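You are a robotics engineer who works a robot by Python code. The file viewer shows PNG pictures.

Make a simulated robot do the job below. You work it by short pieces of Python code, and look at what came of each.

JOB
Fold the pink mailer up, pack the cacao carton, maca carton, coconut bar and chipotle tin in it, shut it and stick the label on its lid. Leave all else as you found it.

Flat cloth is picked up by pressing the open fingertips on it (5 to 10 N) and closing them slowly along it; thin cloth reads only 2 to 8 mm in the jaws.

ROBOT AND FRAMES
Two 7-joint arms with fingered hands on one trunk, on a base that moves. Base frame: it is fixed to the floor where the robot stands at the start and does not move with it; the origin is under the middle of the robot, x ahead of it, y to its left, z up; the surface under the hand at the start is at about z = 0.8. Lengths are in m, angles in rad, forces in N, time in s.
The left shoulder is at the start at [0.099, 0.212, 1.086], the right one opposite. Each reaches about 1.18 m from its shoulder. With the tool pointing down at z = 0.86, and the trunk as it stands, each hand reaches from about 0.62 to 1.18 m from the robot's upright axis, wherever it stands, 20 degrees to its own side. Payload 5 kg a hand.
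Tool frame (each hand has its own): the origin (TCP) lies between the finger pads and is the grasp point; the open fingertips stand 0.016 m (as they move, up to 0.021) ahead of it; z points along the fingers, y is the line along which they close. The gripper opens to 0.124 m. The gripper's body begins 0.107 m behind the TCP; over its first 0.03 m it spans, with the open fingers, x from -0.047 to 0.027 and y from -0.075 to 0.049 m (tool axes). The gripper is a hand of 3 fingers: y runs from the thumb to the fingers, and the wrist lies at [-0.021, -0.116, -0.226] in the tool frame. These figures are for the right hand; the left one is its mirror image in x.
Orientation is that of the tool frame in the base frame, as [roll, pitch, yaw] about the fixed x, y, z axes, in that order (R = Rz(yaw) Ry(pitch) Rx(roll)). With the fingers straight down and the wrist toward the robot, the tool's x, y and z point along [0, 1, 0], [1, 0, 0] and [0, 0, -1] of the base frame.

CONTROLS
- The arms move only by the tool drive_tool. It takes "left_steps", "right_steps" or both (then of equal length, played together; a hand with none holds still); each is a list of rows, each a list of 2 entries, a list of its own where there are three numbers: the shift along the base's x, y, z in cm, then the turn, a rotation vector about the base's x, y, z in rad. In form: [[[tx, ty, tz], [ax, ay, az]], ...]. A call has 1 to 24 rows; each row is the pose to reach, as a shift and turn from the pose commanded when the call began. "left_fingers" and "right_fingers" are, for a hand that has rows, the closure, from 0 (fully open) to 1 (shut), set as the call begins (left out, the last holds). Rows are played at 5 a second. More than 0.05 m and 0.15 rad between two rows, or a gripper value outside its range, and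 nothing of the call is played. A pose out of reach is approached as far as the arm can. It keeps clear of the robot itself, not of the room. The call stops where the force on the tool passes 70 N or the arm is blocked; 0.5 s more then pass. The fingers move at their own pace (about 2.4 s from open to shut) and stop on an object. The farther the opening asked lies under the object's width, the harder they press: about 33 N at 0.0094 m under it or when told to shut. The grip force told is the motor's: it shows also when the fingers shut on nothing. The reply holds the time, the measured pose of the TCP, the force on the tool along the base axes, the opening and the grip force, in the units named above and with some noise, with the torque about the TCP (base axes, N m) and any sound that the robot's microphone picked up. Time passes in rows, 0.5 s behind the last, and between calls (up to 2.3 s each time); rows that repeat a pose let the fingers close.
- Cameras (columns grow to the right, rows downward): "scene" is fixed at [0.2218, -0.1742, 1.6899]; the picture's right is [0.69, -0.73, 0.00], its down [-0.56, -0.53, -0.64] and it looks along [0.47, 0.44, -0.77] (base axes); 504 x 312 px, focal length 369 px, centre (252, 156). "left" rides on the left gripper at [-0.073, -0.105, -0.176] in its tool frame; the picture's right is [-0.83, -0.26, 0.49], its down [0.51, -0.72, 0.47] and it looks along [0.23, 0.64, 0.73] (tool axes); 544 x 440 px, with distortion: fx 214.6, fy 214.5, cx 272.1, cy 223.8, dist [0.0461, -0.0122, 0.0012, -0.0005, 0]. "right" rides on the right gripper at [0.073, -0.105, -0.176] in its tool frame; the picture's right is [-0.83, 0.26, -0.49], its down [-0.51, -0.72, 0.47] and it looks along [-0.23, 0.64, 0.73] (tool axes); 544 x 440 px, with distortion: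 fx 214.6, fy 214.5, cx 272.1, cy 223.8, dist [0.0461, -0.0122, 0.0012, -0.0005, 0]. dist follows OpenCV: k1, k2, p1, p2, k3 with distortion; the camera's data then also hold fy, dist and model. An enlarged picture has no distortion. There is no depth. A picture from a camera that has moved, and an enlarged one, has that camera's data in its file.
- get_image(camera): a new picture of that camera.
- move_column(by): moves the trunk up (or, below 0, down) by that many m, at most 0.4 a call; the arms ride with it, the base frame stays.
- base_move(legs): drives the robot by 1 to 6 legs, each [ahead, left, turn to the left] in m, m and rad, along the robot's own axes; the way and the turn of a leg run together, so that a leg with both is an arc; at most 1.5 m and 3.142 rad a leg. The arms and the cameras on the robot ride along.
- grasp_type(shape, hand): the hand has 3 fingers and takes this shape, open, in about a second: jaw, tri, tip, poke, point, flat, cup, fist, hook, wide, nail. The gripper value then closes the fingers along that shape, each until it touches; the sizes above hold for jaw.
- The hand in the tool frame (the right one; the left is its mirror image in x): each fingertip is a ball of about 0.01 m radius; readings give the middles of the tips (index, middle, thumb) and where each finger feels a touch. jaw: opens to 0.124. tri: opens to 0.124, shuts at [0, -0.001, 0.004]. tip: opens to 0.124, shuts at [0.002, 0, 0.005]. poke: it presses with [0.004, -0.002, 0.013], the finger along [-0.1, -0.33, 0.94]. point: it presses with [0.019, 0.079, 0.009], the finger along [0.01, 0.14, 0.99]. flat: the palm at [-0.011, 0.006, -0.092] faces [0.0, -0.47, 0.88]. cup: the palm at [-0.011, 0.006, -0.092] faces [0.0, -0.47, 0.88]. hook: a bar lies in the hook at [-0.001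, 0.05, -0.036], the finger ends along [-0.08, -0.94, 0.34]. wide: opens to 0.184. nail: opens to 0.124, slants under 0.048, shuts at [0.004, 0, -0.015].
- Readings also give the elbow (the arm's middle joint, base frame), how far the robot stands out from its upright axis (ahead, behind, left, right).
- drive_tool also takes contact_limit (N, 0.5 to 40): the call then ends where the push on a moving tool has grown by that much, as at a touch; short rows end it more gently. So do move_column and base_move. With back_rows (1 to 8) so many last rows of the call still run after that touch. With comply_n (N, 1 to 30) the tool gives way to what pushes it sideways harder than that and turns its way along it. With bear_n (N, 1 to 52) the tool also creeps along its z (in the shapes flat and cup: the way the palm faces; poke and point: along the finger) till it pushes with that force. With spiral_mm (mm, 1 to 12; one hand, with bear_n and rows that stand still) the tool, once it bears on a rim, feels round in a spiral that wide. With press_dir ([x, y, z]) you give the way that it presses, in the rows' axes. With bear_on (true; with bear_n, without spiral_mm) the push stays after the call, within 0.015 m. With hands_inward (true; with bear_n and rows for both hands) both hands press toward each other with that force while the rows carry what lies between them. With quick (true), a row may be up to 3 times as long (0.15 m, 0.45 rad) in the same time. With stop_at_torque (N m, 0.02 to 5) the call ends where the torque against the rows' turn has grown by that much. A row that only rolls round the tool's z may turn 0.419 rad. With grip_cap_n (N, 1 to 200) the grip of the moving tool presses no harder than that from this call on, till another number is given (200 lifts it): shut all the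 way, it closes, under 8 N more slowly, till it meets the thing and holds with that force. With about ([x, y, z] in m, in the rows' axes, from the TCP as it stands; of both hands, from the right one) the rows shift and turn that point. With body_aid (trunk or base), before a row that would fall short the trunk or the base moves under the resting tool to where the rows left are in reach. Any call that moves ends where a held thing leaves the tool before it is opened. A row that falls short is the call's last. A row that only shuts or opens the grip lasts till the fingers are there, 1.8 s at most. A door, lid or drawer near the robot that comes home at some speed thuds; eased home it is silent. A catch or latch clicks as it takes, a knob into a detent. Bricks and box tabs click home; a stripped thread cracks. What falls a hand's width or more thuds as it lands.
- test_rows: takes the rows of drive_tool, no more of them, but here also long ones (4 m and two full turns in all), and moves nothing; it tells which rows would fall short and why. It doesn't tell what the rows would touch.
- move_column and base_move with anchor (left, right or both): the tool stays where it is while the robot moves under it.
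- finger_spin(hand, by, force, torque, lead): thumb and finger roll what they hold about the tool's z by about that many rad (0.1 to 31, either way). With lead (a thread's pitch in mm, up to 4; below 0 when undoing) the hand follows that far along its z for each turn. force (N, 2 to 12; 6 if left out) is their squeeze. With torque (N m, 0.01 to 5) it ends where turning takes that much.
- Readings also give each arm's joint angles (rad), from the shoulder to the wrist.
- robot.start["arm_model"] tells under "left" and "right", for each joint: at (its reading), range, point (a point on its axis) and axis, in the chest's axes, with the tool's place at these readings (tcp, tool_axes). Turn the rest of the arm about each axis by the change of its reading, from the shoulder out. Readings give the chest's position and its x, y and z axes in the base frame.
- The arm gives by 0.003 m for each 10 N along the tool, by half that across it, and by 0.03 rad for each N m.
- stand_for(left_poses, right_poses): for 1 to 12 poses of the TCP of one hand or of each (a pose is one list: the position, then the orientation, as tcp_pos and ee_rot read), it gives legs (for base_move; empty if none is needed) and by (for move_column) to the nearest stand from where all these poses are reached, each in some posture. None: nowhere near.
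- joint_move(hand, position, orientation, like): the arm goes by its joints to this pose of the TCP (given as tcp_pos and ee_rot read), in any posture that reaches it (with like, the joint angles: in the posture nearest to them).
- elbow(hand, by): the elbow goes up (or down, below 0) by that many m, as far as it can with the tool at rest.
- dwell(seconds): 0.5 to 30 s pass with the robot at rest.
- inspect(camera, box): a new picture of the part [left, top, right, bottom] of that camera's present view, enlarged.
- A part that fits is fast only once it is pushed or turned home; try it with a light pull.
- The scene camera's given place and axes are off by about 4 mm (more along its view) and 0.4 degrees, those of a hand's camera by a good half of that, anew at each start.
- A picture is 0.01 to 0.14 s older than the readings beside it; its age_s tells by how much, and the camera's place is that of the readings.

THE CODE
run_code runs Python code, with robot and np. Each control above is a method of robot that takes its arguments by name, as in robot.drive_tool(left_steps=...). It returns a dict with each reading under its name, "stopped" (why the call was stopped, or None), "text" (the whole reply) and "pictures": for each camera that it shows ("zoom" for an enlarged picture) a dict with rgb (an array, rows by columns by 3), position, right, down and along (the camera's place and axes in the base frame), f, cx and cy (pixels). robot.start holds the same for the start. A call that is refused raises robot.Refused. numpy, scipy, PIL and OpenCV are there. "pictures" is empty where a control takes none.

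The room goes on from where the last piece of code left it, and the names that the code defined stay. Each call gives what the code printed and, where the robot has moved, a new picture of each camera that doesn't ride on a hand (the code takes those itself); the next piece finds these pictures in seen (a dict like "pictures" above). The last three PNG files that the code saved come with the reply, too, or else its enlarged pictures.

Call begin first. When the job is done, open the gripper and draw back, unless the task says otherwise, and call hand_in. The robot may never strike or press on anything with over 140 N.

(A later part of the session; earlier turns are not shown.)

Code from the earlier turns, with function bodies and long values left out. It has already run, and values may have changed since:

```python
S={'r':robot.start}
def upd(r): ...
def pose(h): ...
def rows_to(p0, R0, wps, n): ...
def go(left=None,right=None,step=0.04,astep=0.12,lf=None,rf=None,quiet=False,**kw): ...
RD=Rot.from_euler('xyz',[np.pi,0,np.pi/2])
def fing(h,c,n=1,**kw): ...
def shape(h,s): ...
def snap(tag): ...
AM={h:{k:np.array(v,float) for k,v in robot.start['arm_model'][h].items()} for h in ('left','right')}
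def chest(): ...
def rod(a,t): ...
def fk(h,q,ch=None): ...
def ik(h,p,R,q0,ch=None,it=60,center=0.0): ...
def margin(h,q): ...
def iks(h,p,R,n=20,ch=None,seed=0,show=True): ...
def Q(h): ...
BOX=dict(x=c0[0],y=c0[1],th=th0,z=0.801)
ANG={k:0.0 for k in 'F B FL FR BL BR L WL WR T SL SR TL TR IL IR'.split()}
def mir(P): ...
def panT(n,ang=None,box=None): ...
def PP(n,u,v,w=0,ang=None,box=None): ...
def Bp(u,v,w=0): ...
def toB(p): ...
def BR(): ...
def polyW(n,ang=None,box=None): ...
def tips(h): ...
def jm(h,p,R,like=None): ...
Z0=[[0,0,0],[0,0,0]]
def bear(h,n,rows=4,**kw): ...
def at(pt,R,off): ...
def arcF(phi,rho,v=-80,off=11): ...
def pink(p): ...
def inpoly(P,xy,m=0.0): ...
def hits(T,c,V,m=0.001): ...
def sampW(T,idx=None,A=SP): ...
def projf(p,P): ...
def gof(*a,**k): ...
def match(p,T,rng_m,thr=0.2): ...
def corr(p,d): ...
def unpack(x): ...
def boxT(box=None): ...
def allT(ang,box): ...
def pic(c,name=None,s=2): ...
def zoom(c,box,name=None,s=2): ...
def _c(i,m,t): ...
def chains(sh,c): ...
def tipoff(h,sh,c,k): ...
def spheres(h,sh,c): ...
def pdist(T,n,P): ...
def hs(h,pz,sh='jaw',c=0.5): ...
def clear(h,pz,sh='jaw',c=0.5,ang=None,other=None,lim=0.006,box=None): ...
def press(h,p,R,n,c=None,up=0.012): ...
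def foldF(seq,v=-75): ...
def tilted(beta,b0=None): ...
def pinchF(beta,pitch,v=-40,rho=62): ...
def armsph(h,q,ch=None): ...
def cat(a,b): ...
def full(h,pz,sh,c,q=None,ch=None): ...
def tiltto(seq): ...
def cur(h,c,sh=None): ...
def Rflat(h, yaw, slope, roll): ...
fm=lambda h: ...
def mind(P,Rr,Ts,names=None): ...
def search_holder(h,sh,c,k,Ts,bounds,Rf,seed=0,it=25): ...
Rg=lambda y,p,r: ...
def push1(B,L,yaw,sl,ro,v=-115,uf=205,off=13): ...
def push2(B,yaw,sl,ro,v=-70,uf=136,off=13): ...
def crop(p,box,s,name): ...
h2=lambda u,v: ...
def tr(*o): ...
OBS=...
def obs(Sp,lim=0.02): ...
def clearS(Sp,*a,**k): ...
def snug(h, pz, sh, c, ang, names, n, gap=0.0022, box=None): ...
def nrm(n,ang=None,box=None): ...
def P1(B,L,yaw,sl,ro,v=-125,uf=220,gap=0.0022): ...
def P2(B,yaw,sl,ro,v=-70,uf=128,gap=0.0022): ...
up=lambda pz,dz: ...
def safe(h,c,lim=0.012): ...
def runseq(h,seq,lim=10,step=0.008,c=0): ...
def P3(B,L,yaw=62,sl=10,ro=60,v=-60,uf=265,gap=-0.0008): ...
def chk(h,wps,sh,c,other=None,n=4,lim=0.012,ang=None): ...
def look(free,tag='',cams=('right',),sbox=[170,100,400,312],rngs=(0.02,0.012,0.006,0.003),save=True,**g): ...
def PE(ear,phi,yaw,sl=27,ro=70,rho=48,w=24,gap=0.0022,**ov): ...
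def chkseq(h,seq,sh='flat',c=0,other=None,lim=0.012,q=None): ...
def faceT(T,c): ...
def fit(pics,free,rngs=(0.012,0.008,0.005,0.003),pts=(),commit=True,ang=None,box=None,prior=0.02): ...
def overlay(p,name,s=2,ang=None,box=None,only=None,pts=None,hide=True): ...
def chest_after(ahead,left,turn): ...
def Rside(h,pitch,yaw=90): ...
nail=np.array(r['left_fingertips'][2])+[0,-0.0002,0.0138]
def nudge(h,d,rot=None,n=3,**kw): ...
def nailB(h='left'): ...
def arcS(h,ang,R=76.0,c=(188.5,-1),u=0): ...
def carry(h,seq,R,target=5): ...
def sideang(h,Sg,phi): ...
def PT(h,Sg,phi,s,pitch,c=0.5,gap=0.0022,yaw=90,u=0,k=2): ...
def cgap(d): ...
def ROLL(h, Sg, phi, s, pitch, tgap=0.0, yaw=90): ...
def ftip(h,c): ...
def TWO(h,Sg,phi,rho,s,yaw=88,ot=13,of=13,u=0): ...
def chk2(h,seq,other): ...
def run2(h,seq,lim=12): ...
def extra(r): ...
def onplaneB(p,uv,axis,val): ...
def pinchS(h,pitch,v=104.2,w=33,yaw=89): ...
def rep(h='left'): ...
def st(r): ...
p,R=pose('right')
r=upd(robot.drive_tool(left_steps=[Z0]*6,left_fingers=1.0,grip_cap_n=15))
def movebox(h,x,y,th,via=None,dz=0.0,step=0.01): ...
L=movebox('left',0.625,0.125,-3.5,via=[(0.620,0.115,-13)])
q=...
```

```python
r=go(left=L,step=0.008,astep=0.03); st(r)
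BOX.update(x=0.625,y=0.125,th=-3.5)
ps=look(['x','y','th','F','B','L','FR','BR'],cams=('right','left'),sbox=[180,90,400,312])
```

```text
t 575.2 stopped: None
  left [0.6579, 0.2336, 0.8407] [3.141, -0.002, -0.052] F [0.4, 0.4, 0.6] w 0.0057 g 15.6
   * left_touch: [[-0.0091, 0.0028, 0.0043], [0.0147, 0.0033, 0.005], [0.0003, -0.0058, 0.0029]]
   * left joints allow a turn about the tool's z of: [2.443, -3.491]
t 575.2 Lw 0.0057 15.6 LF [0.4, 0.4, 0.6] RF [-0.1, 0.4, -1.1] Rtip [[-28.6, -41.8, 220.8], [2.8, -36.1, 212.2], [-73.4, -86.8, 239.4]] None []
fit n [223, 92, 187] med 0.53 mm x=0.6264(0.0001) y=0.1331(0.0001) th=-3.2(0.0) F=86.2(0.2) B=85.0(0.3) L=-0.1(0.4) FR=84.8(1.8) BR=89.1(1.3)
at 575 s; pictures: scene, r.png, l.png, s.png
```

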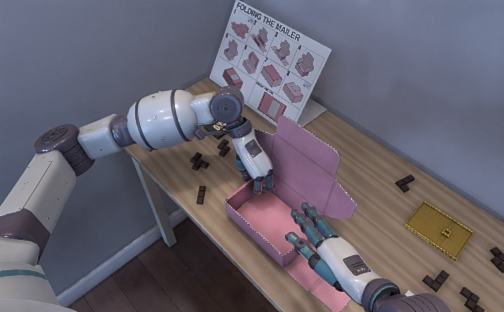

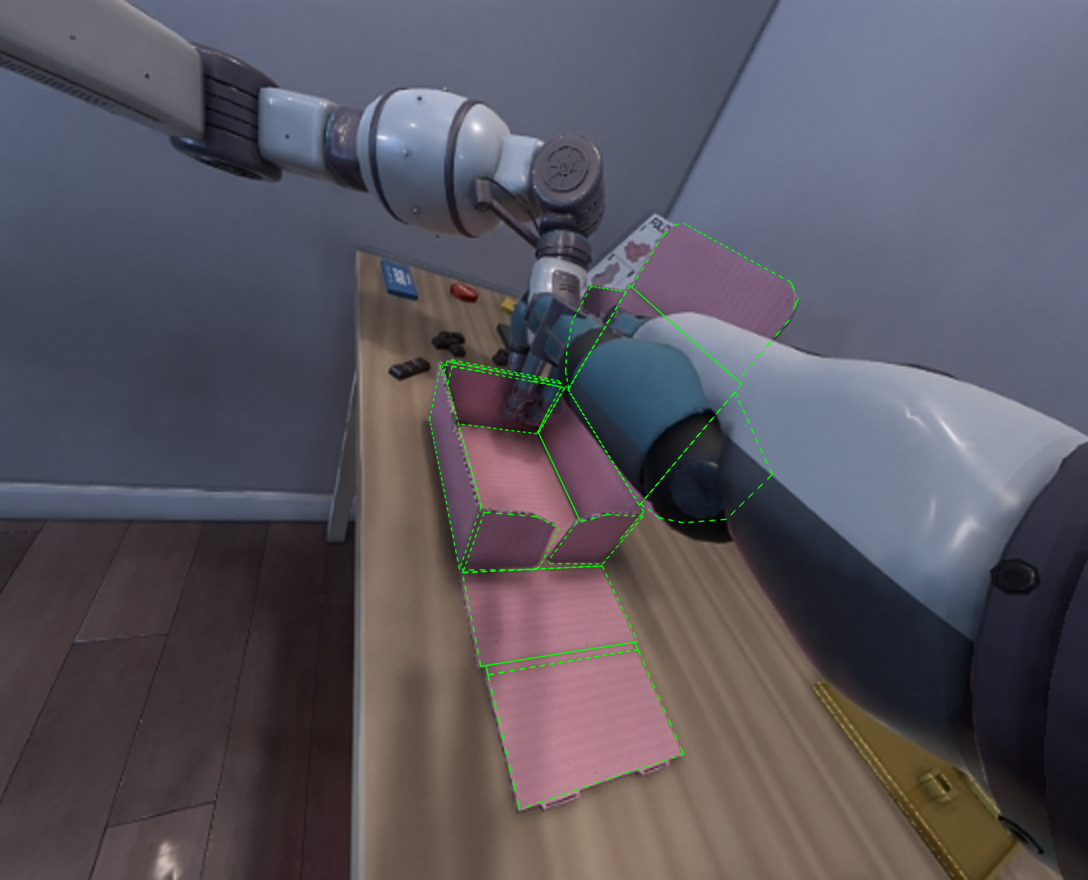

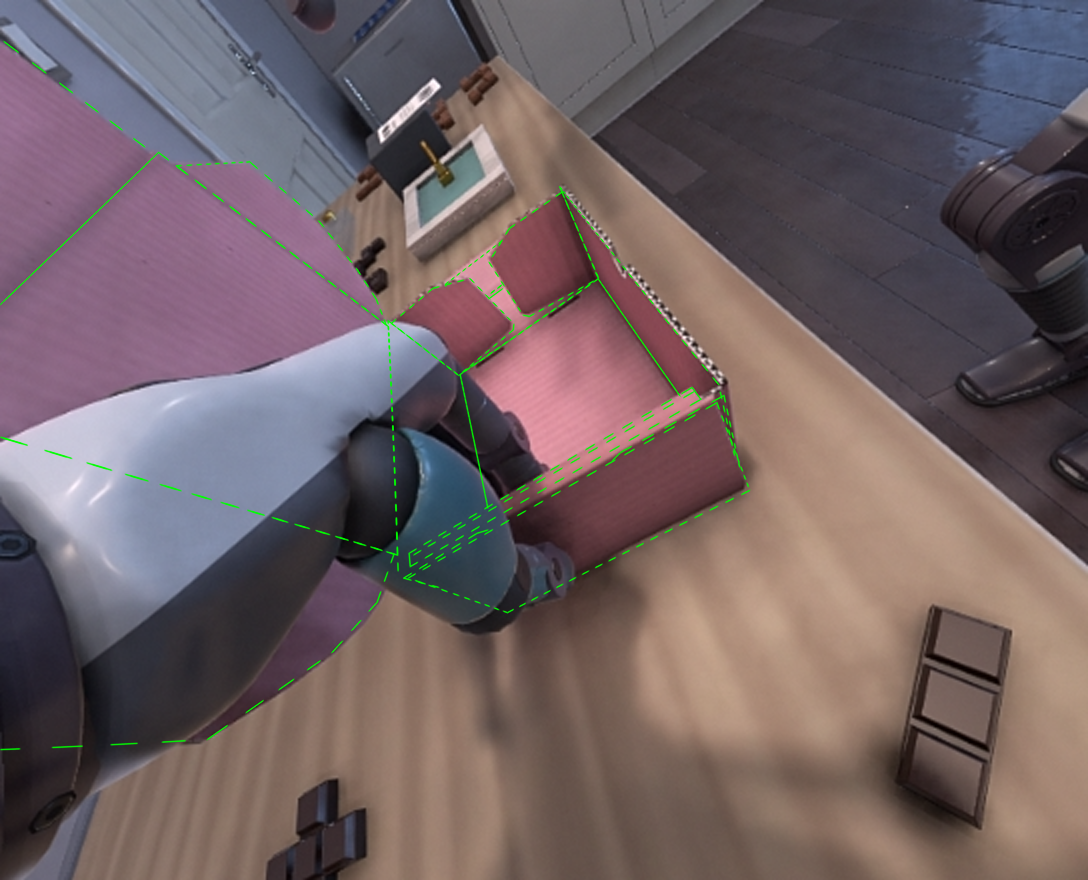

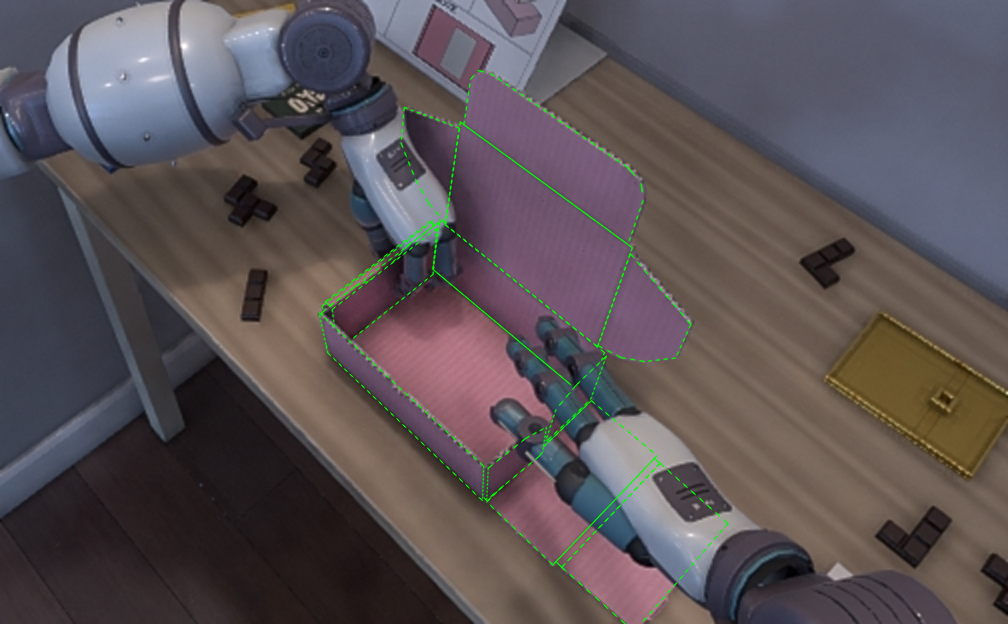

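```python
print(set(x for x in spheres('left','jaw',0.6)[2]))
for nm,pz,c in [('side',(Bp(0,45,17),Rside('left',0,89)),0.8),('side60',(Bp(-10,45,17),Rside('left',0,60)),0.7),('side45',(Bp(-10,40,17),Rside('left',0,45)),0.7),('RD',(Bp(-5,30,17),BR()*RD),0.6)]:
    Sp,q=full('left',pz,'jaw',c); print(nm,'m%.2f'%margin('left',q),np.round(q,2),np.round(fk('left',q)[2][3],3),clearS(Sp,lim=0.015))
    for Sg,phi in [(90,70),(90,90),(90,110),(90,130)]:
        a,n=sideang('right',Sg,phi); print('    ',phi,'%.0f'%((pdist(allT(a,BOX),'IR',Sp[0])-Sp[1]).min()*1000),end='')
    print()
pzN=at(Bp(0,-281,-3),Rside('right',25,88),nail)
qs=iks('right',*pzN)
for q in qs[:3]:
    Sp,q=full('right',pzN,'nail',0.5,q); print(clearS(Sp))
print(Q('right'))
```

```text
{np.str_('i0'), np.str_('t2'), np.str_('palm'), np.str_('t0'), np.str_('i1'), np.str_('cam'), np.str_('tT'), np.str_('m2'), np.str_('wr'), np.str_('t1'), np.str_('i2'), np.str_('iT'), np.str_('mT'), np.str_('m1'), np.str_('m0')}
side m0.67 [ 1.64  0.97 -0.93  1.84  1.75 -1.33 -0.75] [0.348 0.599 0.95 ] floor:iT 1 | FL:t1 6 | BL:t1 7 | SL:t0 5 | TL:t0 -1 | IL:t0 -1 | table:iT 4  # 
     70 24     90 16     110 18     130 36
side60 m0.48 [ 1.62  1.07 -0.96  2.04  1.45 -1.12 -0.14] [0.313 0.632 0.967] floor:iT 1 | FL:t0 5 | SL:t0 8 | TL:t0 2 | IL:t0 2 | table:iT 4  # 
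     70 28     90 22     110 25     130 43
side45 m0.40 [ 1.63  1.08 -0.99  2.11  1.24 -1.13  0.23] [0.311 0.635 0.97 ] floor:iT 1 | TL:t0 14 | IL:t0 14 | table:iT 4  # 
     70 27     90 21     110 25     130 42
RD m0.29 [ 1.64  0.95 -1.02  2.23  0.76 -1.57  1.15] [0.351 0.593 0.943] floor:iT 1 | F:t0 7 | B:m0 12 | table:iT 4  # 
     70 38     90 37     110 42     130 55
[ 2.21  0.93 -1.81  1.73 -0.5   0.78  1.74] m0.76 elbow [ 0.26 -0.56  1.08] wrist [ 0.62 -0.32  0.98]
[ 1.36  0.68 -0.56  1.73 -1.3   1.32  2.22] m0.69 elbow [ 0.24 -0.48  0.82] wrist [ 0.62 -0.32  0.98]
[ 1.24  0.46 -0.28  1.73  1.63 -1.57 -0.88] m0.43 elbow [ 0.25 -0.4   0.75] wrist [ 0.62 -0.32  0.98]
[-0.6   2.32  0.85  1.73 -0.03  0.71  1.37] m0.25 elbow [ 0.29 -0.53  1.18] wrist [ 0.62 -0.32  0.98]
table:tT 1  # tray:t1 20
table:tT 1  # tray:t1 20
table:fa2 -15  # tray:fa 7
[ 2.053  1.025 -1.295  2.149  1.826 -0.803 -0.049]
at 575 s; pictures: none, as the robot has not moved
```

```python
r=upd(robot.drive_tool(left_steps=[Z0]*2,left_fingers=0.72,grip_cap_n=200))
p,R=pose('left'); b=toB(p); print(b)
W=[(Bp(b[0]-10,b[1],105),R),(Bp(-12,70,105),Rside('left',0,45)),(Bp(-10,40,100),Rside('left',0,45)),(Bp(-10,40,30),Rside('left',0,45))]
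chk('left',W,'jaw',0.7,other=cur('right',0),n=3)
```

```text
[ 25.7164 101.3715  38.5075]
[ 22. 101.  61.] SL:tT 12 | hands palm-mT 156  #  m0.58
[ 19. 101.  83.] SL:tT 12 | TL:tT 12 | hands palm-mT 150  #  m0.56
[ 16. 101. 105.] hands palm-mT 148  #  m0.53
[  6.  91. 105.] hands palm-mT 136  #  m0.63
[ -3.  80. 105.] hands palm-mT 126  #  m0.51
[-12.  70. 105.] hands palm-mT 119  #  m0.40
[-11.  60. 103.] hands palm-mT 110  #  m0.40
[-11.  50. 102.] hands palm-mT 100  #  m0.40
[-10.  40. 100.] hands palm-mT 90  #  m0.40
[-10.  40.  77.] hands palm-mT 95  #  m0.40
[-10.  40.  53.] hands palm-mT 104  #  m0.40
[-10.  40.  30.] hands palm-mT 116  #  m0.40
at 577 s; pictures: scene
```

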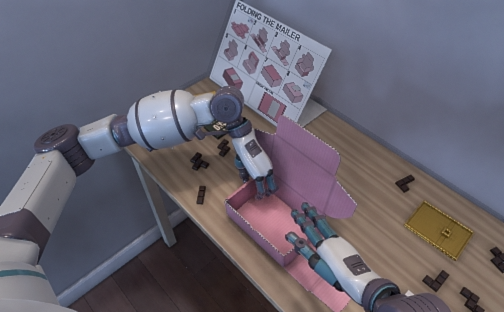

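```python
r=gof(left=W,step=0.015,astep=0.1,lf=0.7)
r=press('left',Bp(-10,40,17),Rside('left',0,45),18)
print(obs(cur('left',0.7)), S['r']['left_elbow'], np.round([toB(t) for t in tips('left')],1))
pzU=up(pzN,0.13)
chk('right',[(pose('right')[0]+[0,-0.08,0.02],pose('right')[1]),pzU,up(pzN,0.015)],'flat',0,other=cur('left',0.7),n=4)
q=Q('right')
for pz in rows_to(*pose('right'),[pzU],[6]): q,e=ik('right',*pz,q)
print(q, AM['right']['range'].T)
```

```text
t 581.6 stopped: None
  left [0.619, 0.1736, 0.8318] [-3.139, 0.002, 0.729] F [0.0, -0.3, -0.1] w 0.0373 g 0.0
   * left joints allow a turn about the tool's z of: [3.316, -1.92]
t 584.8 stopped: None
  left [0.6189, 0.1737, 0.8183] [3.14, 0.002, 0.73] F [2.1, 1.6, 18.6] w 0.0357 g 0.1
   * left_mean force: [0.72, 0.68, 14.04]
   * left_still pressing with: 18
   * left_touch: [[-0.0142, 0.0292, 0.0164], -, [-0.0047, -0.0338, 0.016]]
   * right_mean force: [-0.22, -0.29, -0.2]
   * left joints allow a turn about the tool's z of: [3.316, -1.92]
 [0.3117, 0.6339, 0.966] [[  3.6  15.2  11.6]
 [ 20.1  30.2  11.9]
 [-29.4  60.2  11.7]]
[ -89. -215.  160.] hands mT-palm 141  #  m0.37
[ -88. -234.  165.] hands mT-palm 160  #  m0.39
[ -87. -254.  170.] hands mT-palm 179  #  m0.40
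[ -86. -274.  175.] hands mT-palm 199  #  m0.42
[ -64. -268.  169.] hands mT-palm 188  #  m0.49
[ -42. -261.  164.] hands mT-palm 179  #  m0.58
[ -20. -255.  158.] hands mT-palm 171  #  m0.66
[   2. -249.  152.] hands mT-palm 164  #  m0.61
[   2. -249.  124.] hands mT-palm 148  #  m0.62
[   2. -249.   95.] hands mT-palm 137  #  m0.63
[   2. -249.   66.] hands mT-palm 130  #  m0.63
[   2. -249.   38.] hands mT-palm 128  #  m0.64
[ 1.9011  0.9115 -1.1246  1.7568  2.2457 -1.0672 -0.9325] [[-1.1519 -0.4014 -2.5656  0.0349 -2.8623 -2.0071 -3.002 ]
 [ 2.9671  2.5656  2.5656  2.5133  2.8623  2.0071  3.002 ]]
at 585 s; pictures: scene
```

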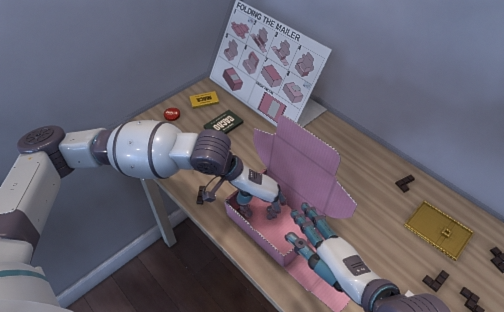

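```python
r=gof(right=[(pose('right')[0]+[0,-0.08,0.02],pose('right')[1]),pzU],step=0.03,astep=0.1)
shape('right','nail'); r=fing('right',0.5)
print(r['right_fingertips'],r['right_elbow'],r['left_wrist_force'],obs(cur('right',0.5)))
print('nail',nail)
q=Q('right')
for ang,pt in [(0,25),(10,27),(20,30),(30,35),(40,40),(50,45),(60,50),(65,52)]:
    pz=at(arcS('right',ang,79),Rside('right',pt,88),nail)
    Sp,q=full('right',pz,'nail',0.5,q); a=dict(ANG); a['TR']=ang/2;a['IR']=ang/2
    print(ang,pt,clearS(Sp,a,cur('left',0.7)),'m%.2f'%margin('right',q),np.round(fk('right',q)[2][3],3))
ps=look(['x','y','th'],cams=('right',),sbox=[180,90,400,312])
```

```text
t 587.6 stopped: None
  right [0.6156, -0.1167, 0.9544] [2.702, 0.0, 3.054] F [-0.5, 0.0, -0.4] w 0.1187 g 0.0
   * left_still pressing with: 18
   * left_touch: [[-0.0137, 0.0286, 0.0159], -, [-0.0052, -0.0324, 0.0165]]
   * right joints allow a turn about the tool's z of: [3.491, -2.443]
[[0.0008, 0.041, -0.0024], [-0.0127, -0.0036, -0.0576], [0.0014, -0.0417, -0.0037]] [0.2614, -0.5566, 1.0095] [0.5, 0.1, 18.7] 
nail [ 0.0006 -0.0405  0.0098]
0 25 IR:tT 2 | table:tT 3 | hands i1-i0 176  #  m0.67 [ 0.249 -0.548  0.957]
10 27 IR:tT 2 | hands i1-i0 177  #  m0.64 [ 0.247 -0.55   0.958]
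20 30 IR:tT 2 | hands i1-palm 177  #  m0.59 [ 0.244 -0.551  0.955]
30 35 IR:tT 2 | hands i1-palm 177  #  m0.51 [ 0.238 -0.551  0.945]
40 40 IR:tT 2 | hands i1-palm 176  #  m0.44 [ 0.235 -0.548  0.933]
50 45 IR:tT 2 | hands i1-palm 175  #  m0.37 [ 0.232 -0.544  0.92 ]
60 50 IR:tT 2 | hands iT-palm 171  #  m0.31 [ 0.23  -0.538  0.904]
65 52 IR:tT 2 | hands iT-palm 168  #  m0.29 [ 0.23  -0.534  0.897]
fit n [174, 238] med 0.36 mm x=0.6261(0.0001) y=0.1311(0.0002) th=-2.8(0.0)
at 591 s; pictures: scene, r.png, s.png
```

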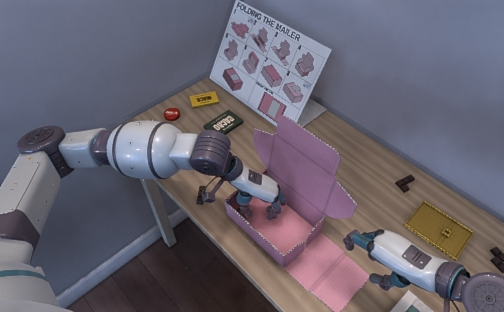

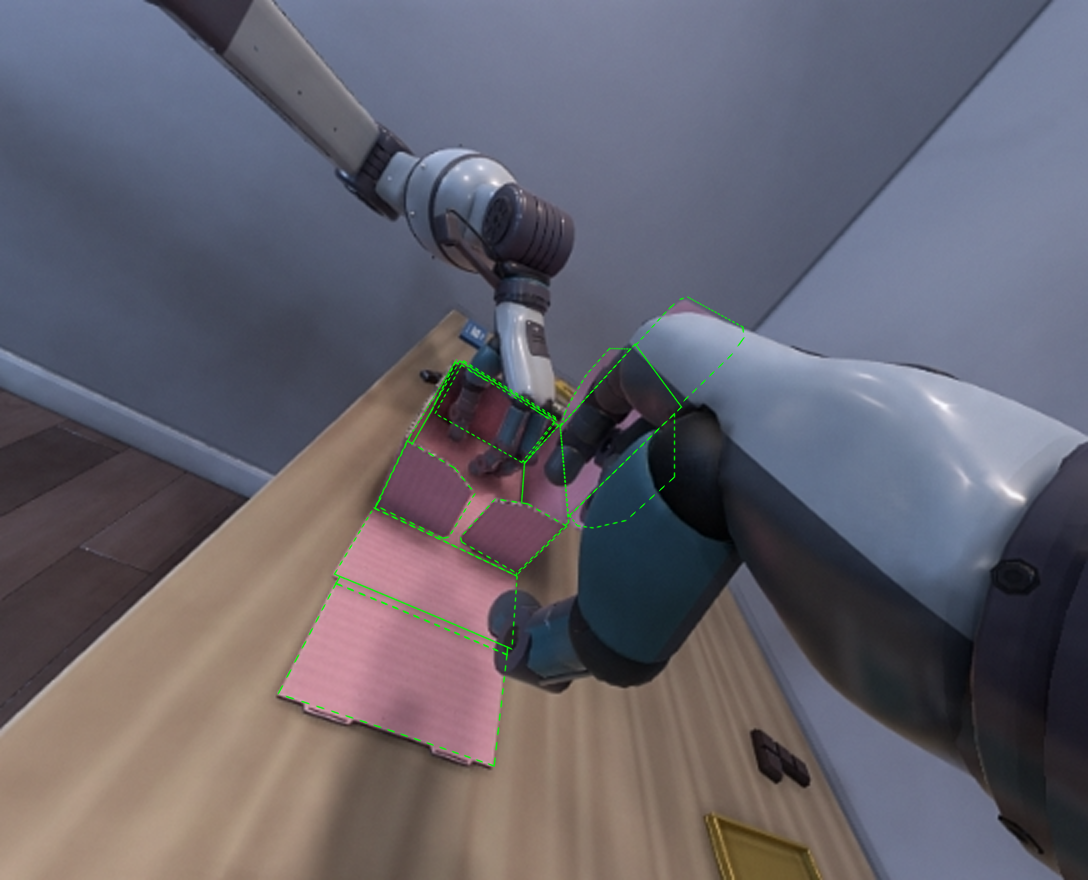

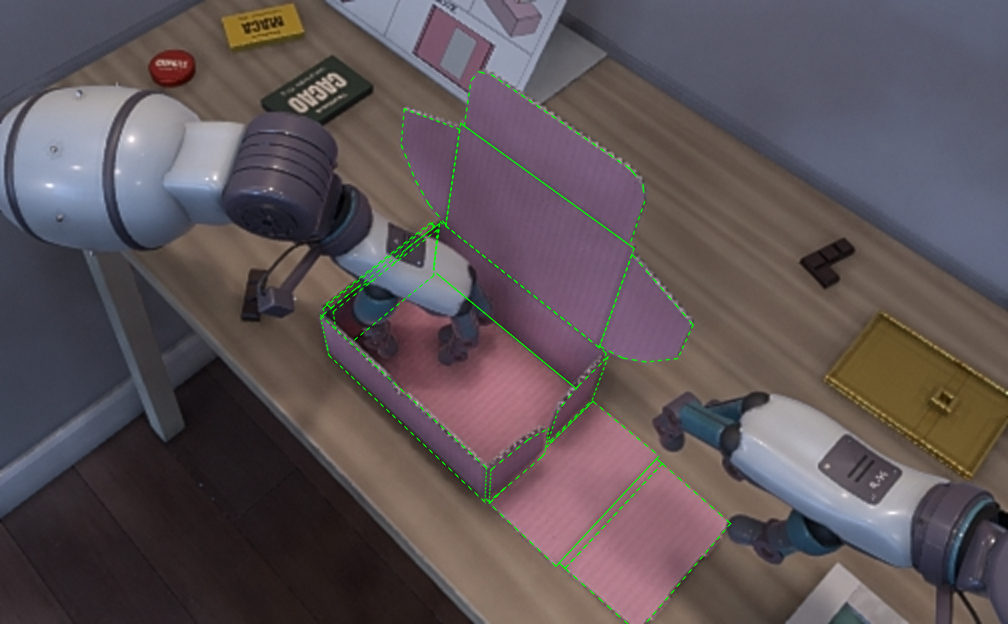

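```python
Rn=Rside('right',25,88)
r=go(right=at(Bp(0,-281,14),Rn,nail),step=0.02,quiet=True); print(nailB('right'),r['right_wrist_force'],obs(cur('right',0.5)),r['right_elbow'])
r=go(right=at(Bp(0,-281,-10),Rn,nail),step=0.002,contact_limit=2.0,quiet=True); print(nailB('right'),r['right_wrist_force'],r['stopped'],r.get('right_touch'))
r=robot.dwell(seconds=0.5); upd(r); print(nailB('right'),r['right_mean force'])
pr=zoom('right',[130,230,330,400],'c.png')
```

```text
[  -0.7883 -280.3274   13.8534] [-0.1, -0.2, 0.7]  [0.2456, -0.5527, 0.9647]
[  -0.152  -281.3752   -2.7567] [-0.6, 1.0, 0.0] stopped in row 10 (right hand): the force on the tool changed by as much as was asked; the commanded pose now lies on the row's line, as far along as the tool got None
[  -0.1569 -281.2758   -2.6572] [-0.11, -0.16, -0.1]
at 596 s; pictures: scene, c.png
```

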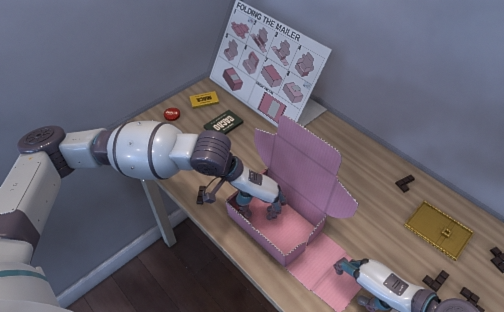

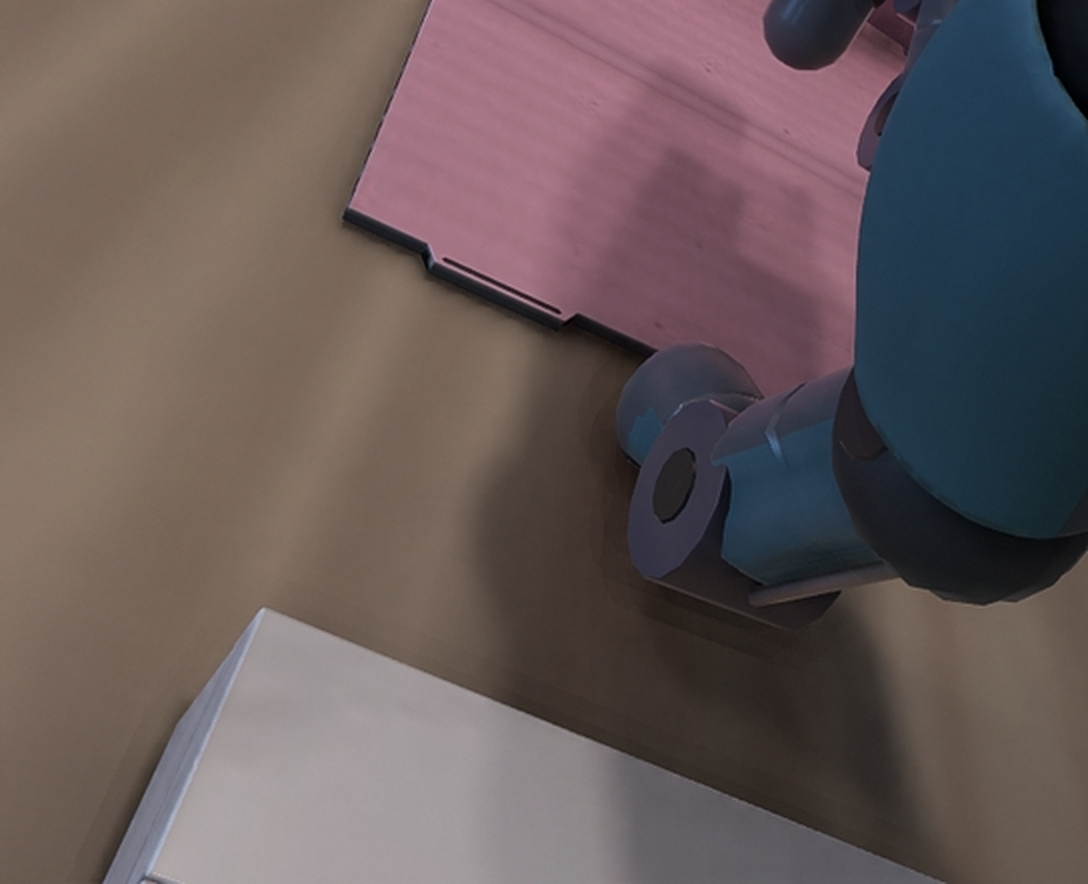

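```python
r=nudge('right',[0,0,-0.0012],n=3); print(nailB('right'),r['right_wrist_force'],r.get('right_touch'))
for i in range(12):
    r=nudge('right',BR().apply([0,0.002,0]),n=2); F=BR().inv().apply(r['right_wrist_force'])
    print(np.round(nailB('right'),1),np.round(F,1),r.get('right_touch'))
    if F[1]<-4.5: break
pr=zoom('right',[130,230,330,400],'c.png')
```

```text
[  -0.0428 -281.569    -3.1547] [1.0, -0.2, 0.3] [None, None, [-0.0041, -0.0409, 0.0087]]
[   0.9 -281.3   -2.1] [-0.3  0.3  2.3] [None, None, [-0.0042, -0.0408, 0.0086]]
[   0.2 -279.    -3. ] [ 0.1 -0.5  1.2] [None, None, [-0.005, -0.0413, 0.0084]]
[   0.4 -276.1   -1.5] [ 0.6 -0.6  2.4] [None, None, [-0.0045, -0.0417, 0.0084]]
[   0.4 -274.1   -1.3] [-0.2 -0.7  1.9] [None, None, [-0.0034, -0.0414, 0.0084]]
[  -0.4 -271.4   -4. ] [0.4 0.5 0. ] None
[   1.8 -270.3   -0.9] [-0.2 -0.   2.2] [None, None, [-0.004, -0.041, 0.0095]]
[   1.5 -269.7   -2.1] [-0.2 -1.9  1.6] [None, None, [-0.0038, -0.0411, 0.008]]
[   0.4 -267.3   -1.3] [-0.3 -4.2  3.9] [None, None, [-0.0036, -0.0434, 0.0073]]
[   0.7 -267.8   -1.1] [-0.4 -8.9  4.3] [None, None, [-0.0035, -0.0419, 0.0096]]
at 604 s; pictures: scene, c.png
```

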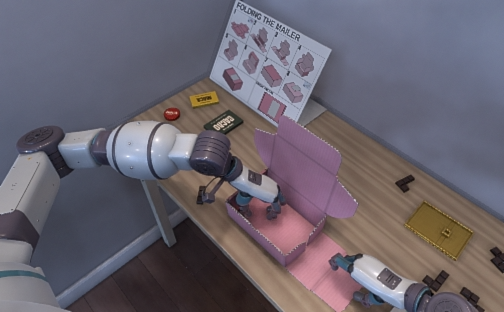

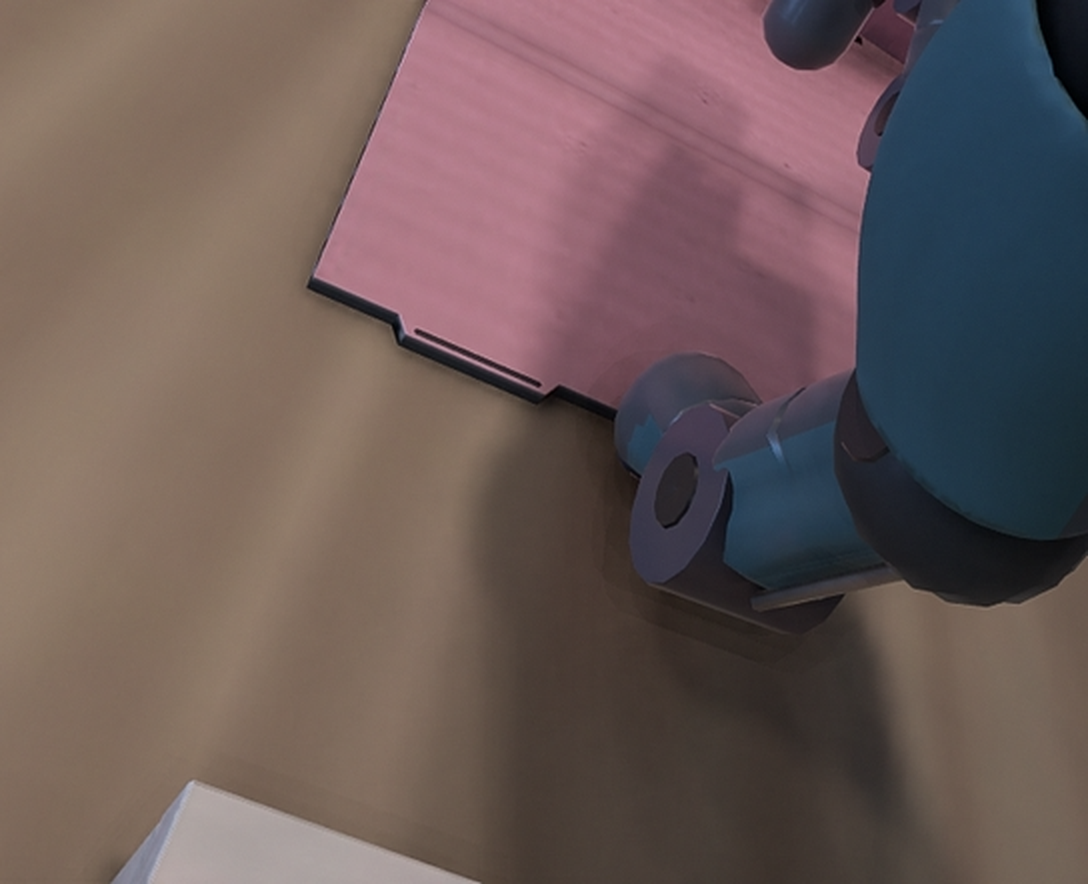

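```python
Rr_=carry('right',[(4,25),(8,25),(14,25),(20,26)],75.5,target=6)
pr=zoom('right',[100,180,340,400],'c.png')
```

```text
4 R 75.5 [   1.2255 -264.0635    1.6799] [ 0.9441 -8.9643  0.4   ] fr 9.0 [None, None, [-0.005, -0.0434, 0.0078]] None
8 R 76.2 [  -0.4726 -264.1804    9.6828] [  1.8014 -12.1258   0.9   ] fr 12.1 [None, None, [-0.0049, -0.0407, 0.0087]] None
14 R 77.8 [   1.4097 -263.5484   18.2735] [ 2.0922 -9.9087  1.6   ] fr 10.0 [None, None, [-0.0036, -0.0396, 0.0086]] None
20 R 78.8 [  -2.1109 -261.1158   25.3212] [ 1.6997 -6.0234  1.7   ] fr 6.2 [None, None, [-0.0046, -0.0407, 0.0087]] None
at 608 s; pictures: scene, c.png
```

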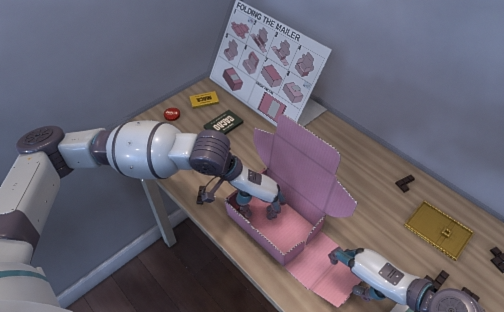

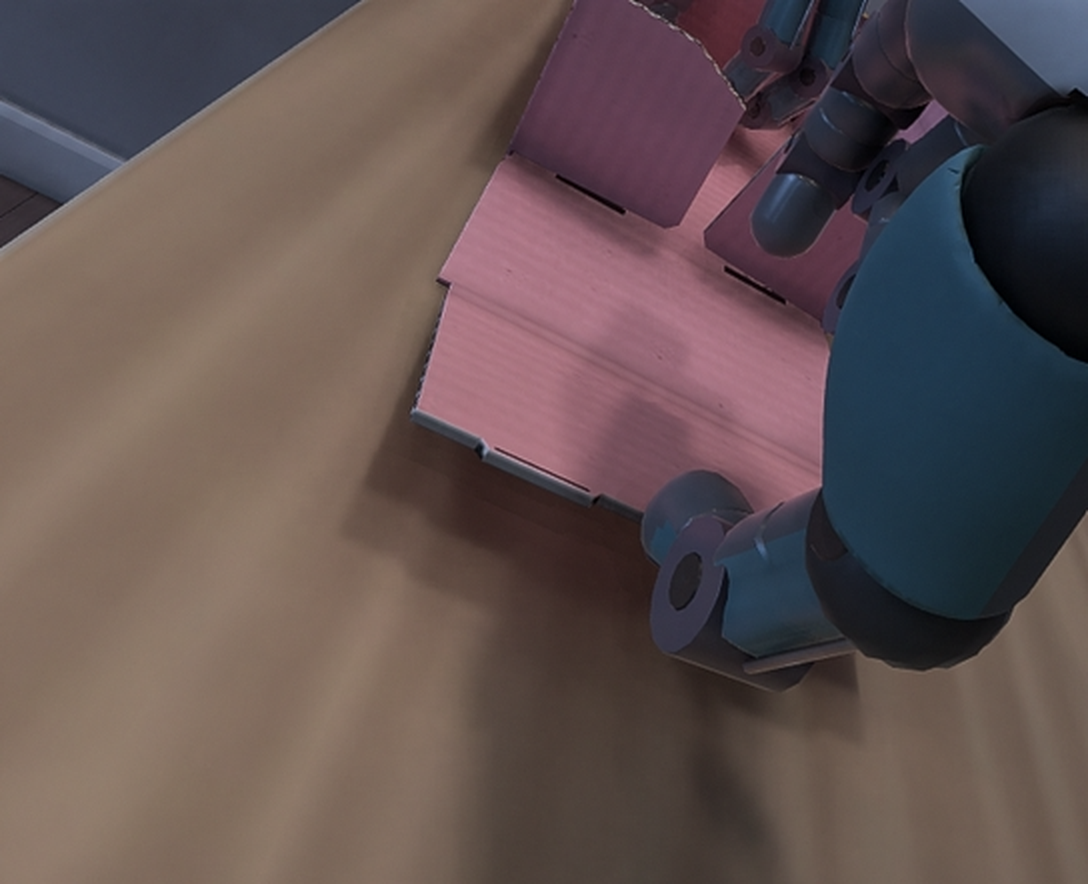

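```python
Rr_=carry('right',[(27,29),(34,33),(41,37),(48,41),(55,45),(61,48),(67,51)],Rr_,target=6)
print(S['r']['right_elbow'],obs(cur('right',0.5)))
pr=pic('right','c.png'); pz=zoom('scene',[200,130,420,312],'a.png')
```

```text
27 R 78.8 [   0.3725 -258.0434   35.0286] [ 1.5208 -4.4303  0.9   ] fr 4.4 [None, None, [-0.0028, -0.0409, 0.0076]] None
34 R 78.4 [   0.2374 -254.3735   42.7775] [-0.5668 -4.7338  2.1   ] fr 5.1 [None, None, [-0.0039, -0.0404, 0.0093]] None
41 R 78.2 [  -1.1219 -244.9076   49.8022] [-0.0099  0.1998  0.3   ] fr 0.0 None None
[0.2444, -0.5458, 0.9379]
at 611 s; pictures: scene, c.png, a.png
```

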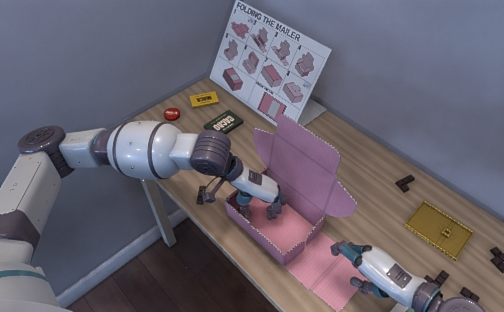

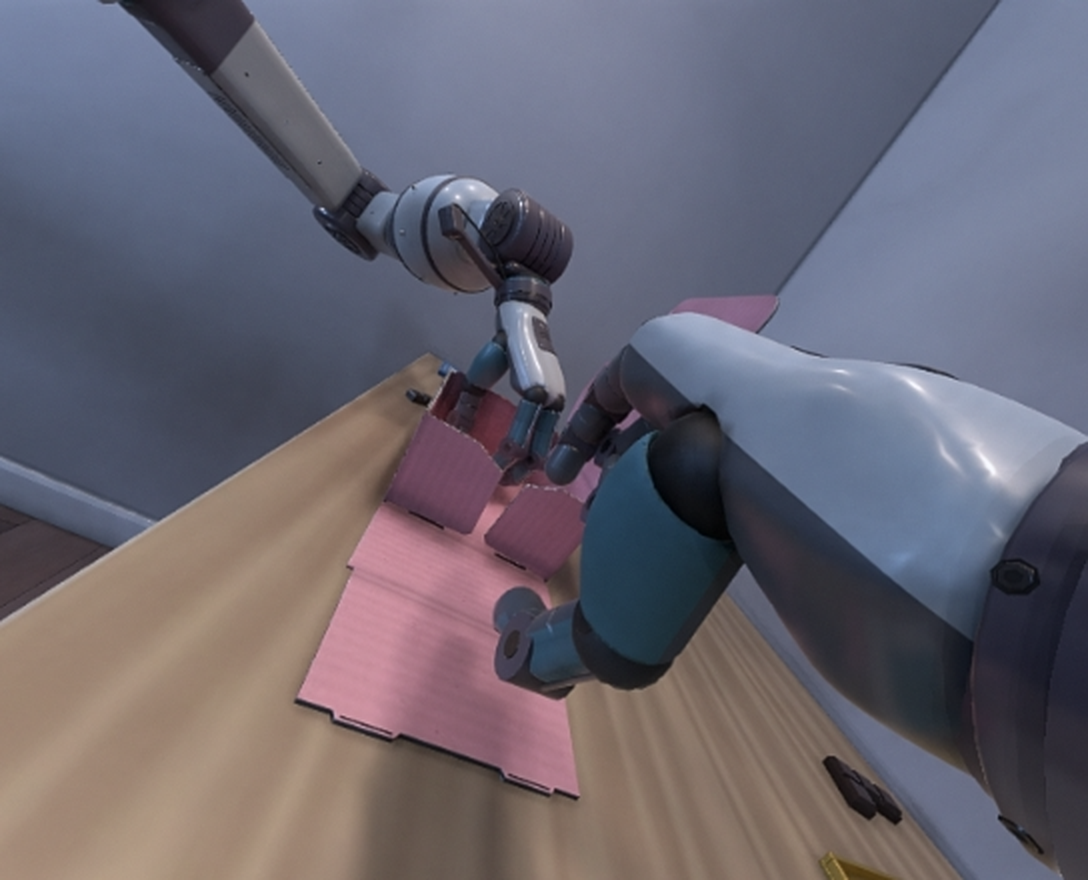

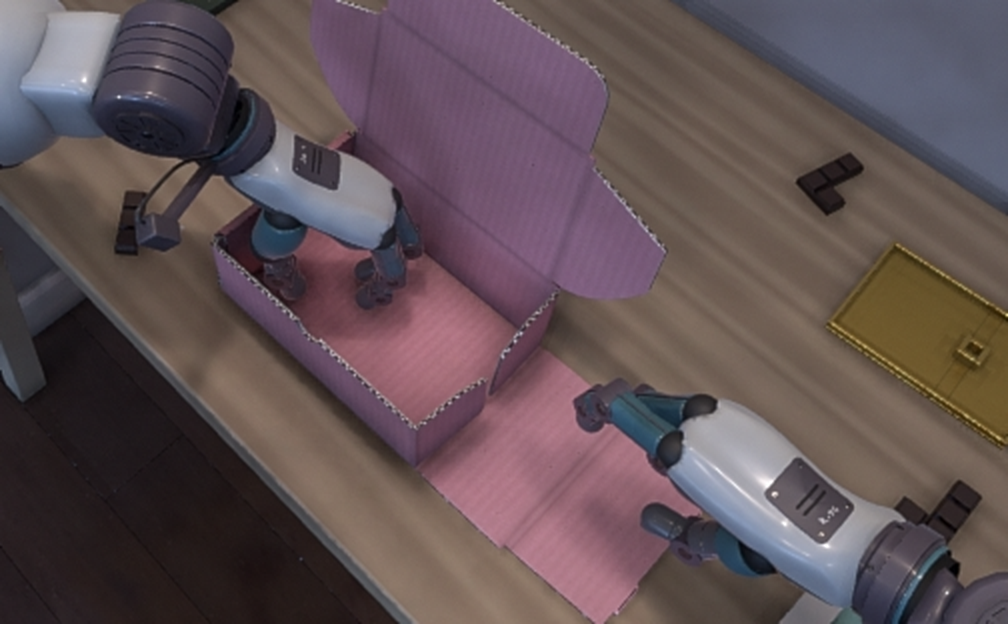

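```python
ANG.update(SR=1,TR=5,IR=5)
ps=look(['x','y','th','SR','TR','IR'],cams=('right',),sbox=[200,130,420,312])
print(toB(PP('IR',0,-267.5,0)),toB(PP('IR',0,-267.5,-3)))
```

```text
fit n [237, 171] med 1.04 mm x=0.6260(0.0002) y=0.1322(0.0003) th=-2.2(0.1) SR=4.3(0.9) TR=-22.2(12.1) IR=13.4(12.8)
[  -0.     -266.7388   -1.9712] [  -0.     -266.5064   -4.9621]
at 611 s; pictures: r.png, s.png
```

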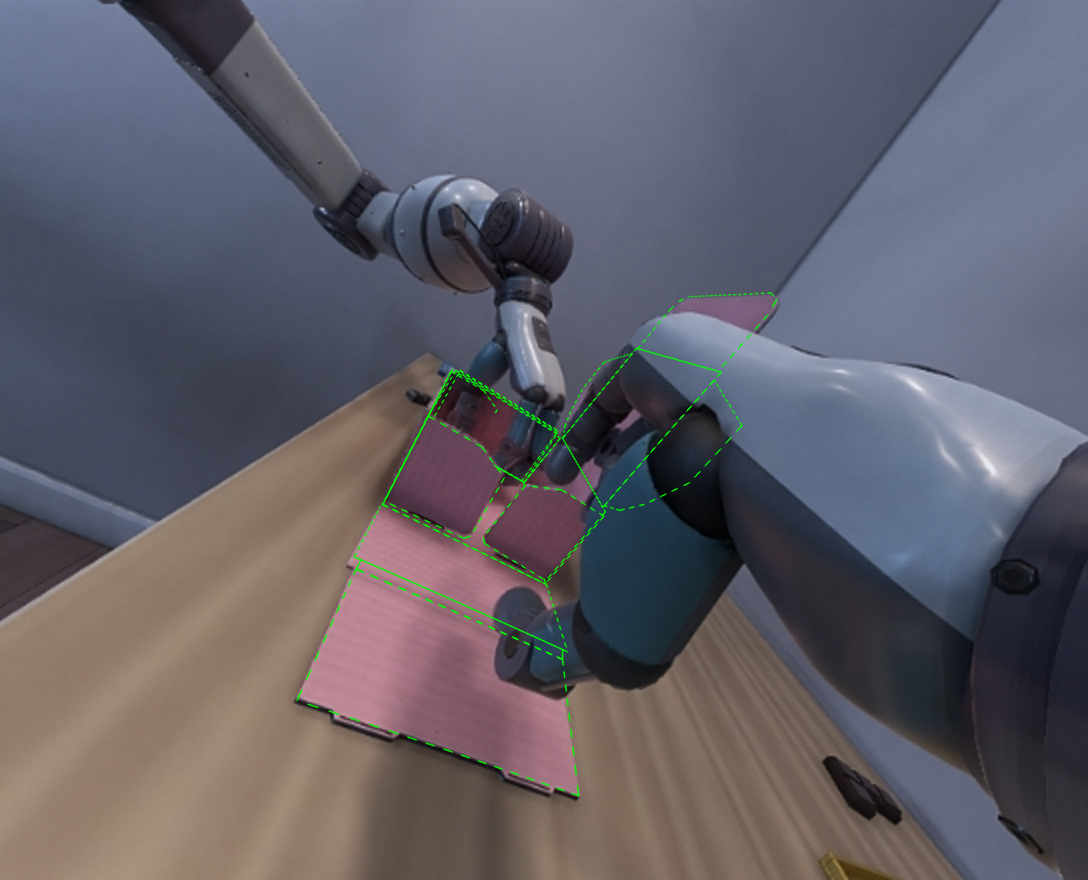

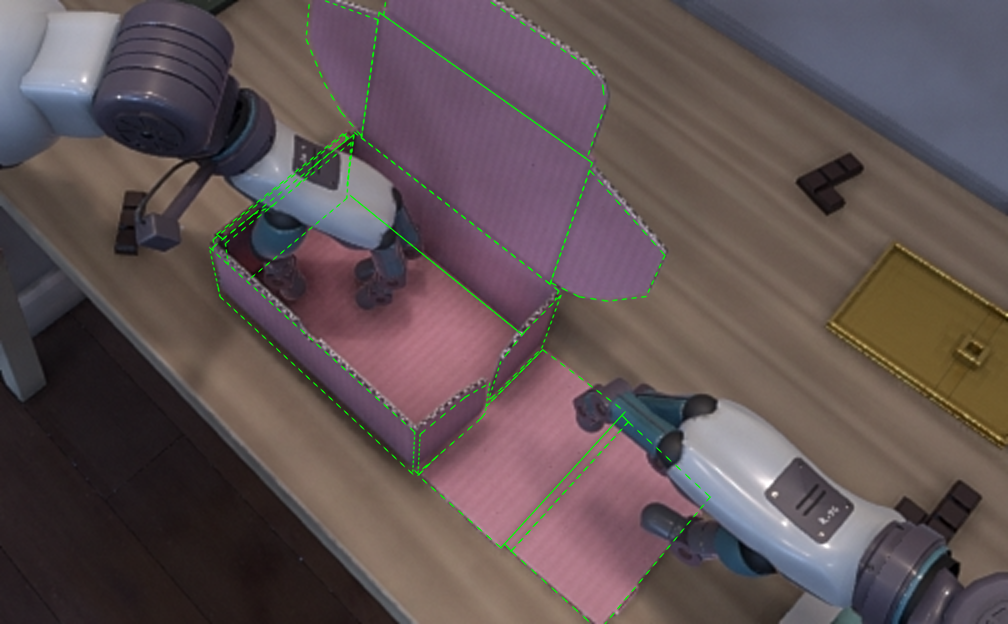

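```python
ANG.update(SR=0,TR=1,IR=1)
fit(ps,['x','y','th','IR'],rngs=(0.012,0.006,0.003))
print(toB(PP('IR',0,-267.5,0)))
q=Q('right')
for ang,pt in [(0,25),(10,22),(20,18),(30,14),(40,10),(50,6),(60,3),(70,0),(80,0)]:
    pz=at(arcS('right',ang,78),Rside('right',pt,88),nail)
    Sp,q=full('right',pz,'nail',0.5,q); a=dict(ANG); a['TR']=ang/2;a['IR']=ang/2
    print(ang,pt,clearS(Sp,a,cur('left',0.7),lim=0.012),'m%.2f'%margin('right',q),np.round(fk('right',q)[2][3],3))
```

```text
fit n [208, 186] med 0.67 mm x=0.6276(0.0001) y=0.1326(0.0002) th=-2.4(0.1) IR=-2.2(0.3)
[   0.     -267.4837   -1.4067]
0 25 IR:tT 2 | table:tT 3 | hands i1-i0 176  #  m0.66 [ 0.254 -0.544  0.956]
10 22 IR:tT 2 | hands i1-i0 172  #  m0.71 [ 0.262 -0.543  0.97 ]
20 18 IR:tT 2 | hands i1-i0 164  #  m0.77 [ 0.274 -0.539  0.986]
30 14 IR:tT 2 | hands i1-i0 155  #  m0.76 [ 0.287 -0.533  1.001]
40 10 IR:tT 1 | hands i0-palm 143  #  m0.75 [ 0.301 -0.525  1.016]
50 6 IR:tT 1 | hands i0-palm 128  #  m0.75 [ 0.316 -0.514  1.03 ]
60 3 IR:tT 1 | hands i0-palm 114  #  m0.75 [ 0.33  -0.502  1.041]
70 0 IR:tT 1 | hands i0-palm 99  #  m0.76 [ 0.344 -0.489  1.051]
80 0 IR:tT 1 | hands i0-palm 86  #  m0.76 [ 0.351 -0.482  1.054]
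at 611 s; pictures: none, as the robot has not moved
```

```python
ANG.update(SR=0,TR=0,IR=0)
r=go(right=[at(Bp(0,-279,45),Rn,nail),at(Bp(0,-279,6),Rn,nail)],step=0.015,quiet=True); print(nailB('right'),r['right_wrist_force'])
r=go(right=at(Bp(0,-279,-4.2),Rn,nail),step=0.002,quiet=True); print(nailB('right'),r['right_wrist_force'],r['stopped'],r.get('right_touch'))
v=-279
for i in range(12):
    v+=2; r=go(right=at(Bp(0,v,-4.2),Rn,nail),step=0.001,quiet=True); F=BR().inv().apply(r['right_wrist_force'])
    print(v,np.round(nailB('right'),1),np.round(F,1),r.get('right_touch'))
    if F[1]<-5: break
Rr_=carry('right',[(4,25),(9,23),(15,20),(22,17),(29,14),(36,11),(43,8),(50,5),(57,3),(64,1),(71,0)],-v-188.5+1.0,target=7)
pr=pic('right','c.png'); pz=zoom('scene',[200,130,420,312],'a.png')
```

```text
[   0.5682 -280.6101    6.495 ] [0.2, -0.6, 0.2]
[  -0.0322 -278.1454   -2.1617] [-0.1, -0.5, 2.7] None [None, None, [-0.005, -0.0408, 0.009]]
-277 [   1.3 -276.3   -4. ] [ 0.3 -0.1  3.7] [None, None, [-0.0047, -0.0404, 0.0077]]
-275 [  -1.  -276.5   -2.5] [ 1.1 -0.9  6.7] [None, None, [-0.0045, -0.0411, 0.0085]]
-273 [   0.2 -274.5   -4. ] [ 1.2 -4.   9.1] [None, None, [-0.0036, -0.0413, 0.0087]]
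-271 [   0.2 -270.4   -3.6] [-0.2 -3.2  9.1] [None, None, [-0.0039, -0.041, 0.0092]]
-269 [  -1.5 -269.7   -1.8] [-0.4 -2.7 10.4] [None, None, [-0.0052, -0.0409, 0.0088]]
-267 [  -0.2 -267.    -1.8] [-0.6 -5.7 14.9] [None, None, [-0.0043, -0.0411, 0.0075]]
4 R 79.5 [   0.4655 -265.4017   -2.2183] [-1.5488 -1.2654  6.9   ] fr 1.7 [None, None, [-0.0036, -0.0428, 0.0091]] None
9 R 78.5 [  -0.3636 -267.7024    8.9366] [-0.354  -1.1157 -0.5   ] fr 1.0 [None, None, [-0.005, -0.042, 0.0091]] None
15 R 77.5 [   1.263  -263.7529   18.504 ] [ 0.524  -5.3829  0.9   ] fr 5.4 [None, None, [-0.0036, -0.0424, 0.0091]] None
22 R 77.1 [  -0.0232 -260.341    29.6388] [ 1.1941 -7.0565  2.1   ] fr 7.3 [None, None, [-0.0049, -0.0407, 0.0078]] None
29 R 77.2 [  -0.1621 -256.4608   36.745 ] [ 1.6062 -7.3396  2.6   ] fr 7.7 [None, None, [-0.0043, -0.0414, 0.009]] None
36 R 77.4 [   0.3513 -250.3799   43.8285] [ 2.1056 -9.7209  5.    ] fr 10.8 [None, None, [-0.0039, -0.0425, 0.0094]] None
43 R 78.3 [   1.4834 -245.327    52.1808] [ 1.1567 -6.1573  4.    ] fr 7.2 [None, None, [-0.0041, -0.04, 0.0082]] None
50 R 78.4 [  -3.1875 -235.0457   58.5856] [ 0.0958  0.1041 -0.1   ] fr -0.1 None None
at 629 s; pictures: scene, c.png, a.png
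```

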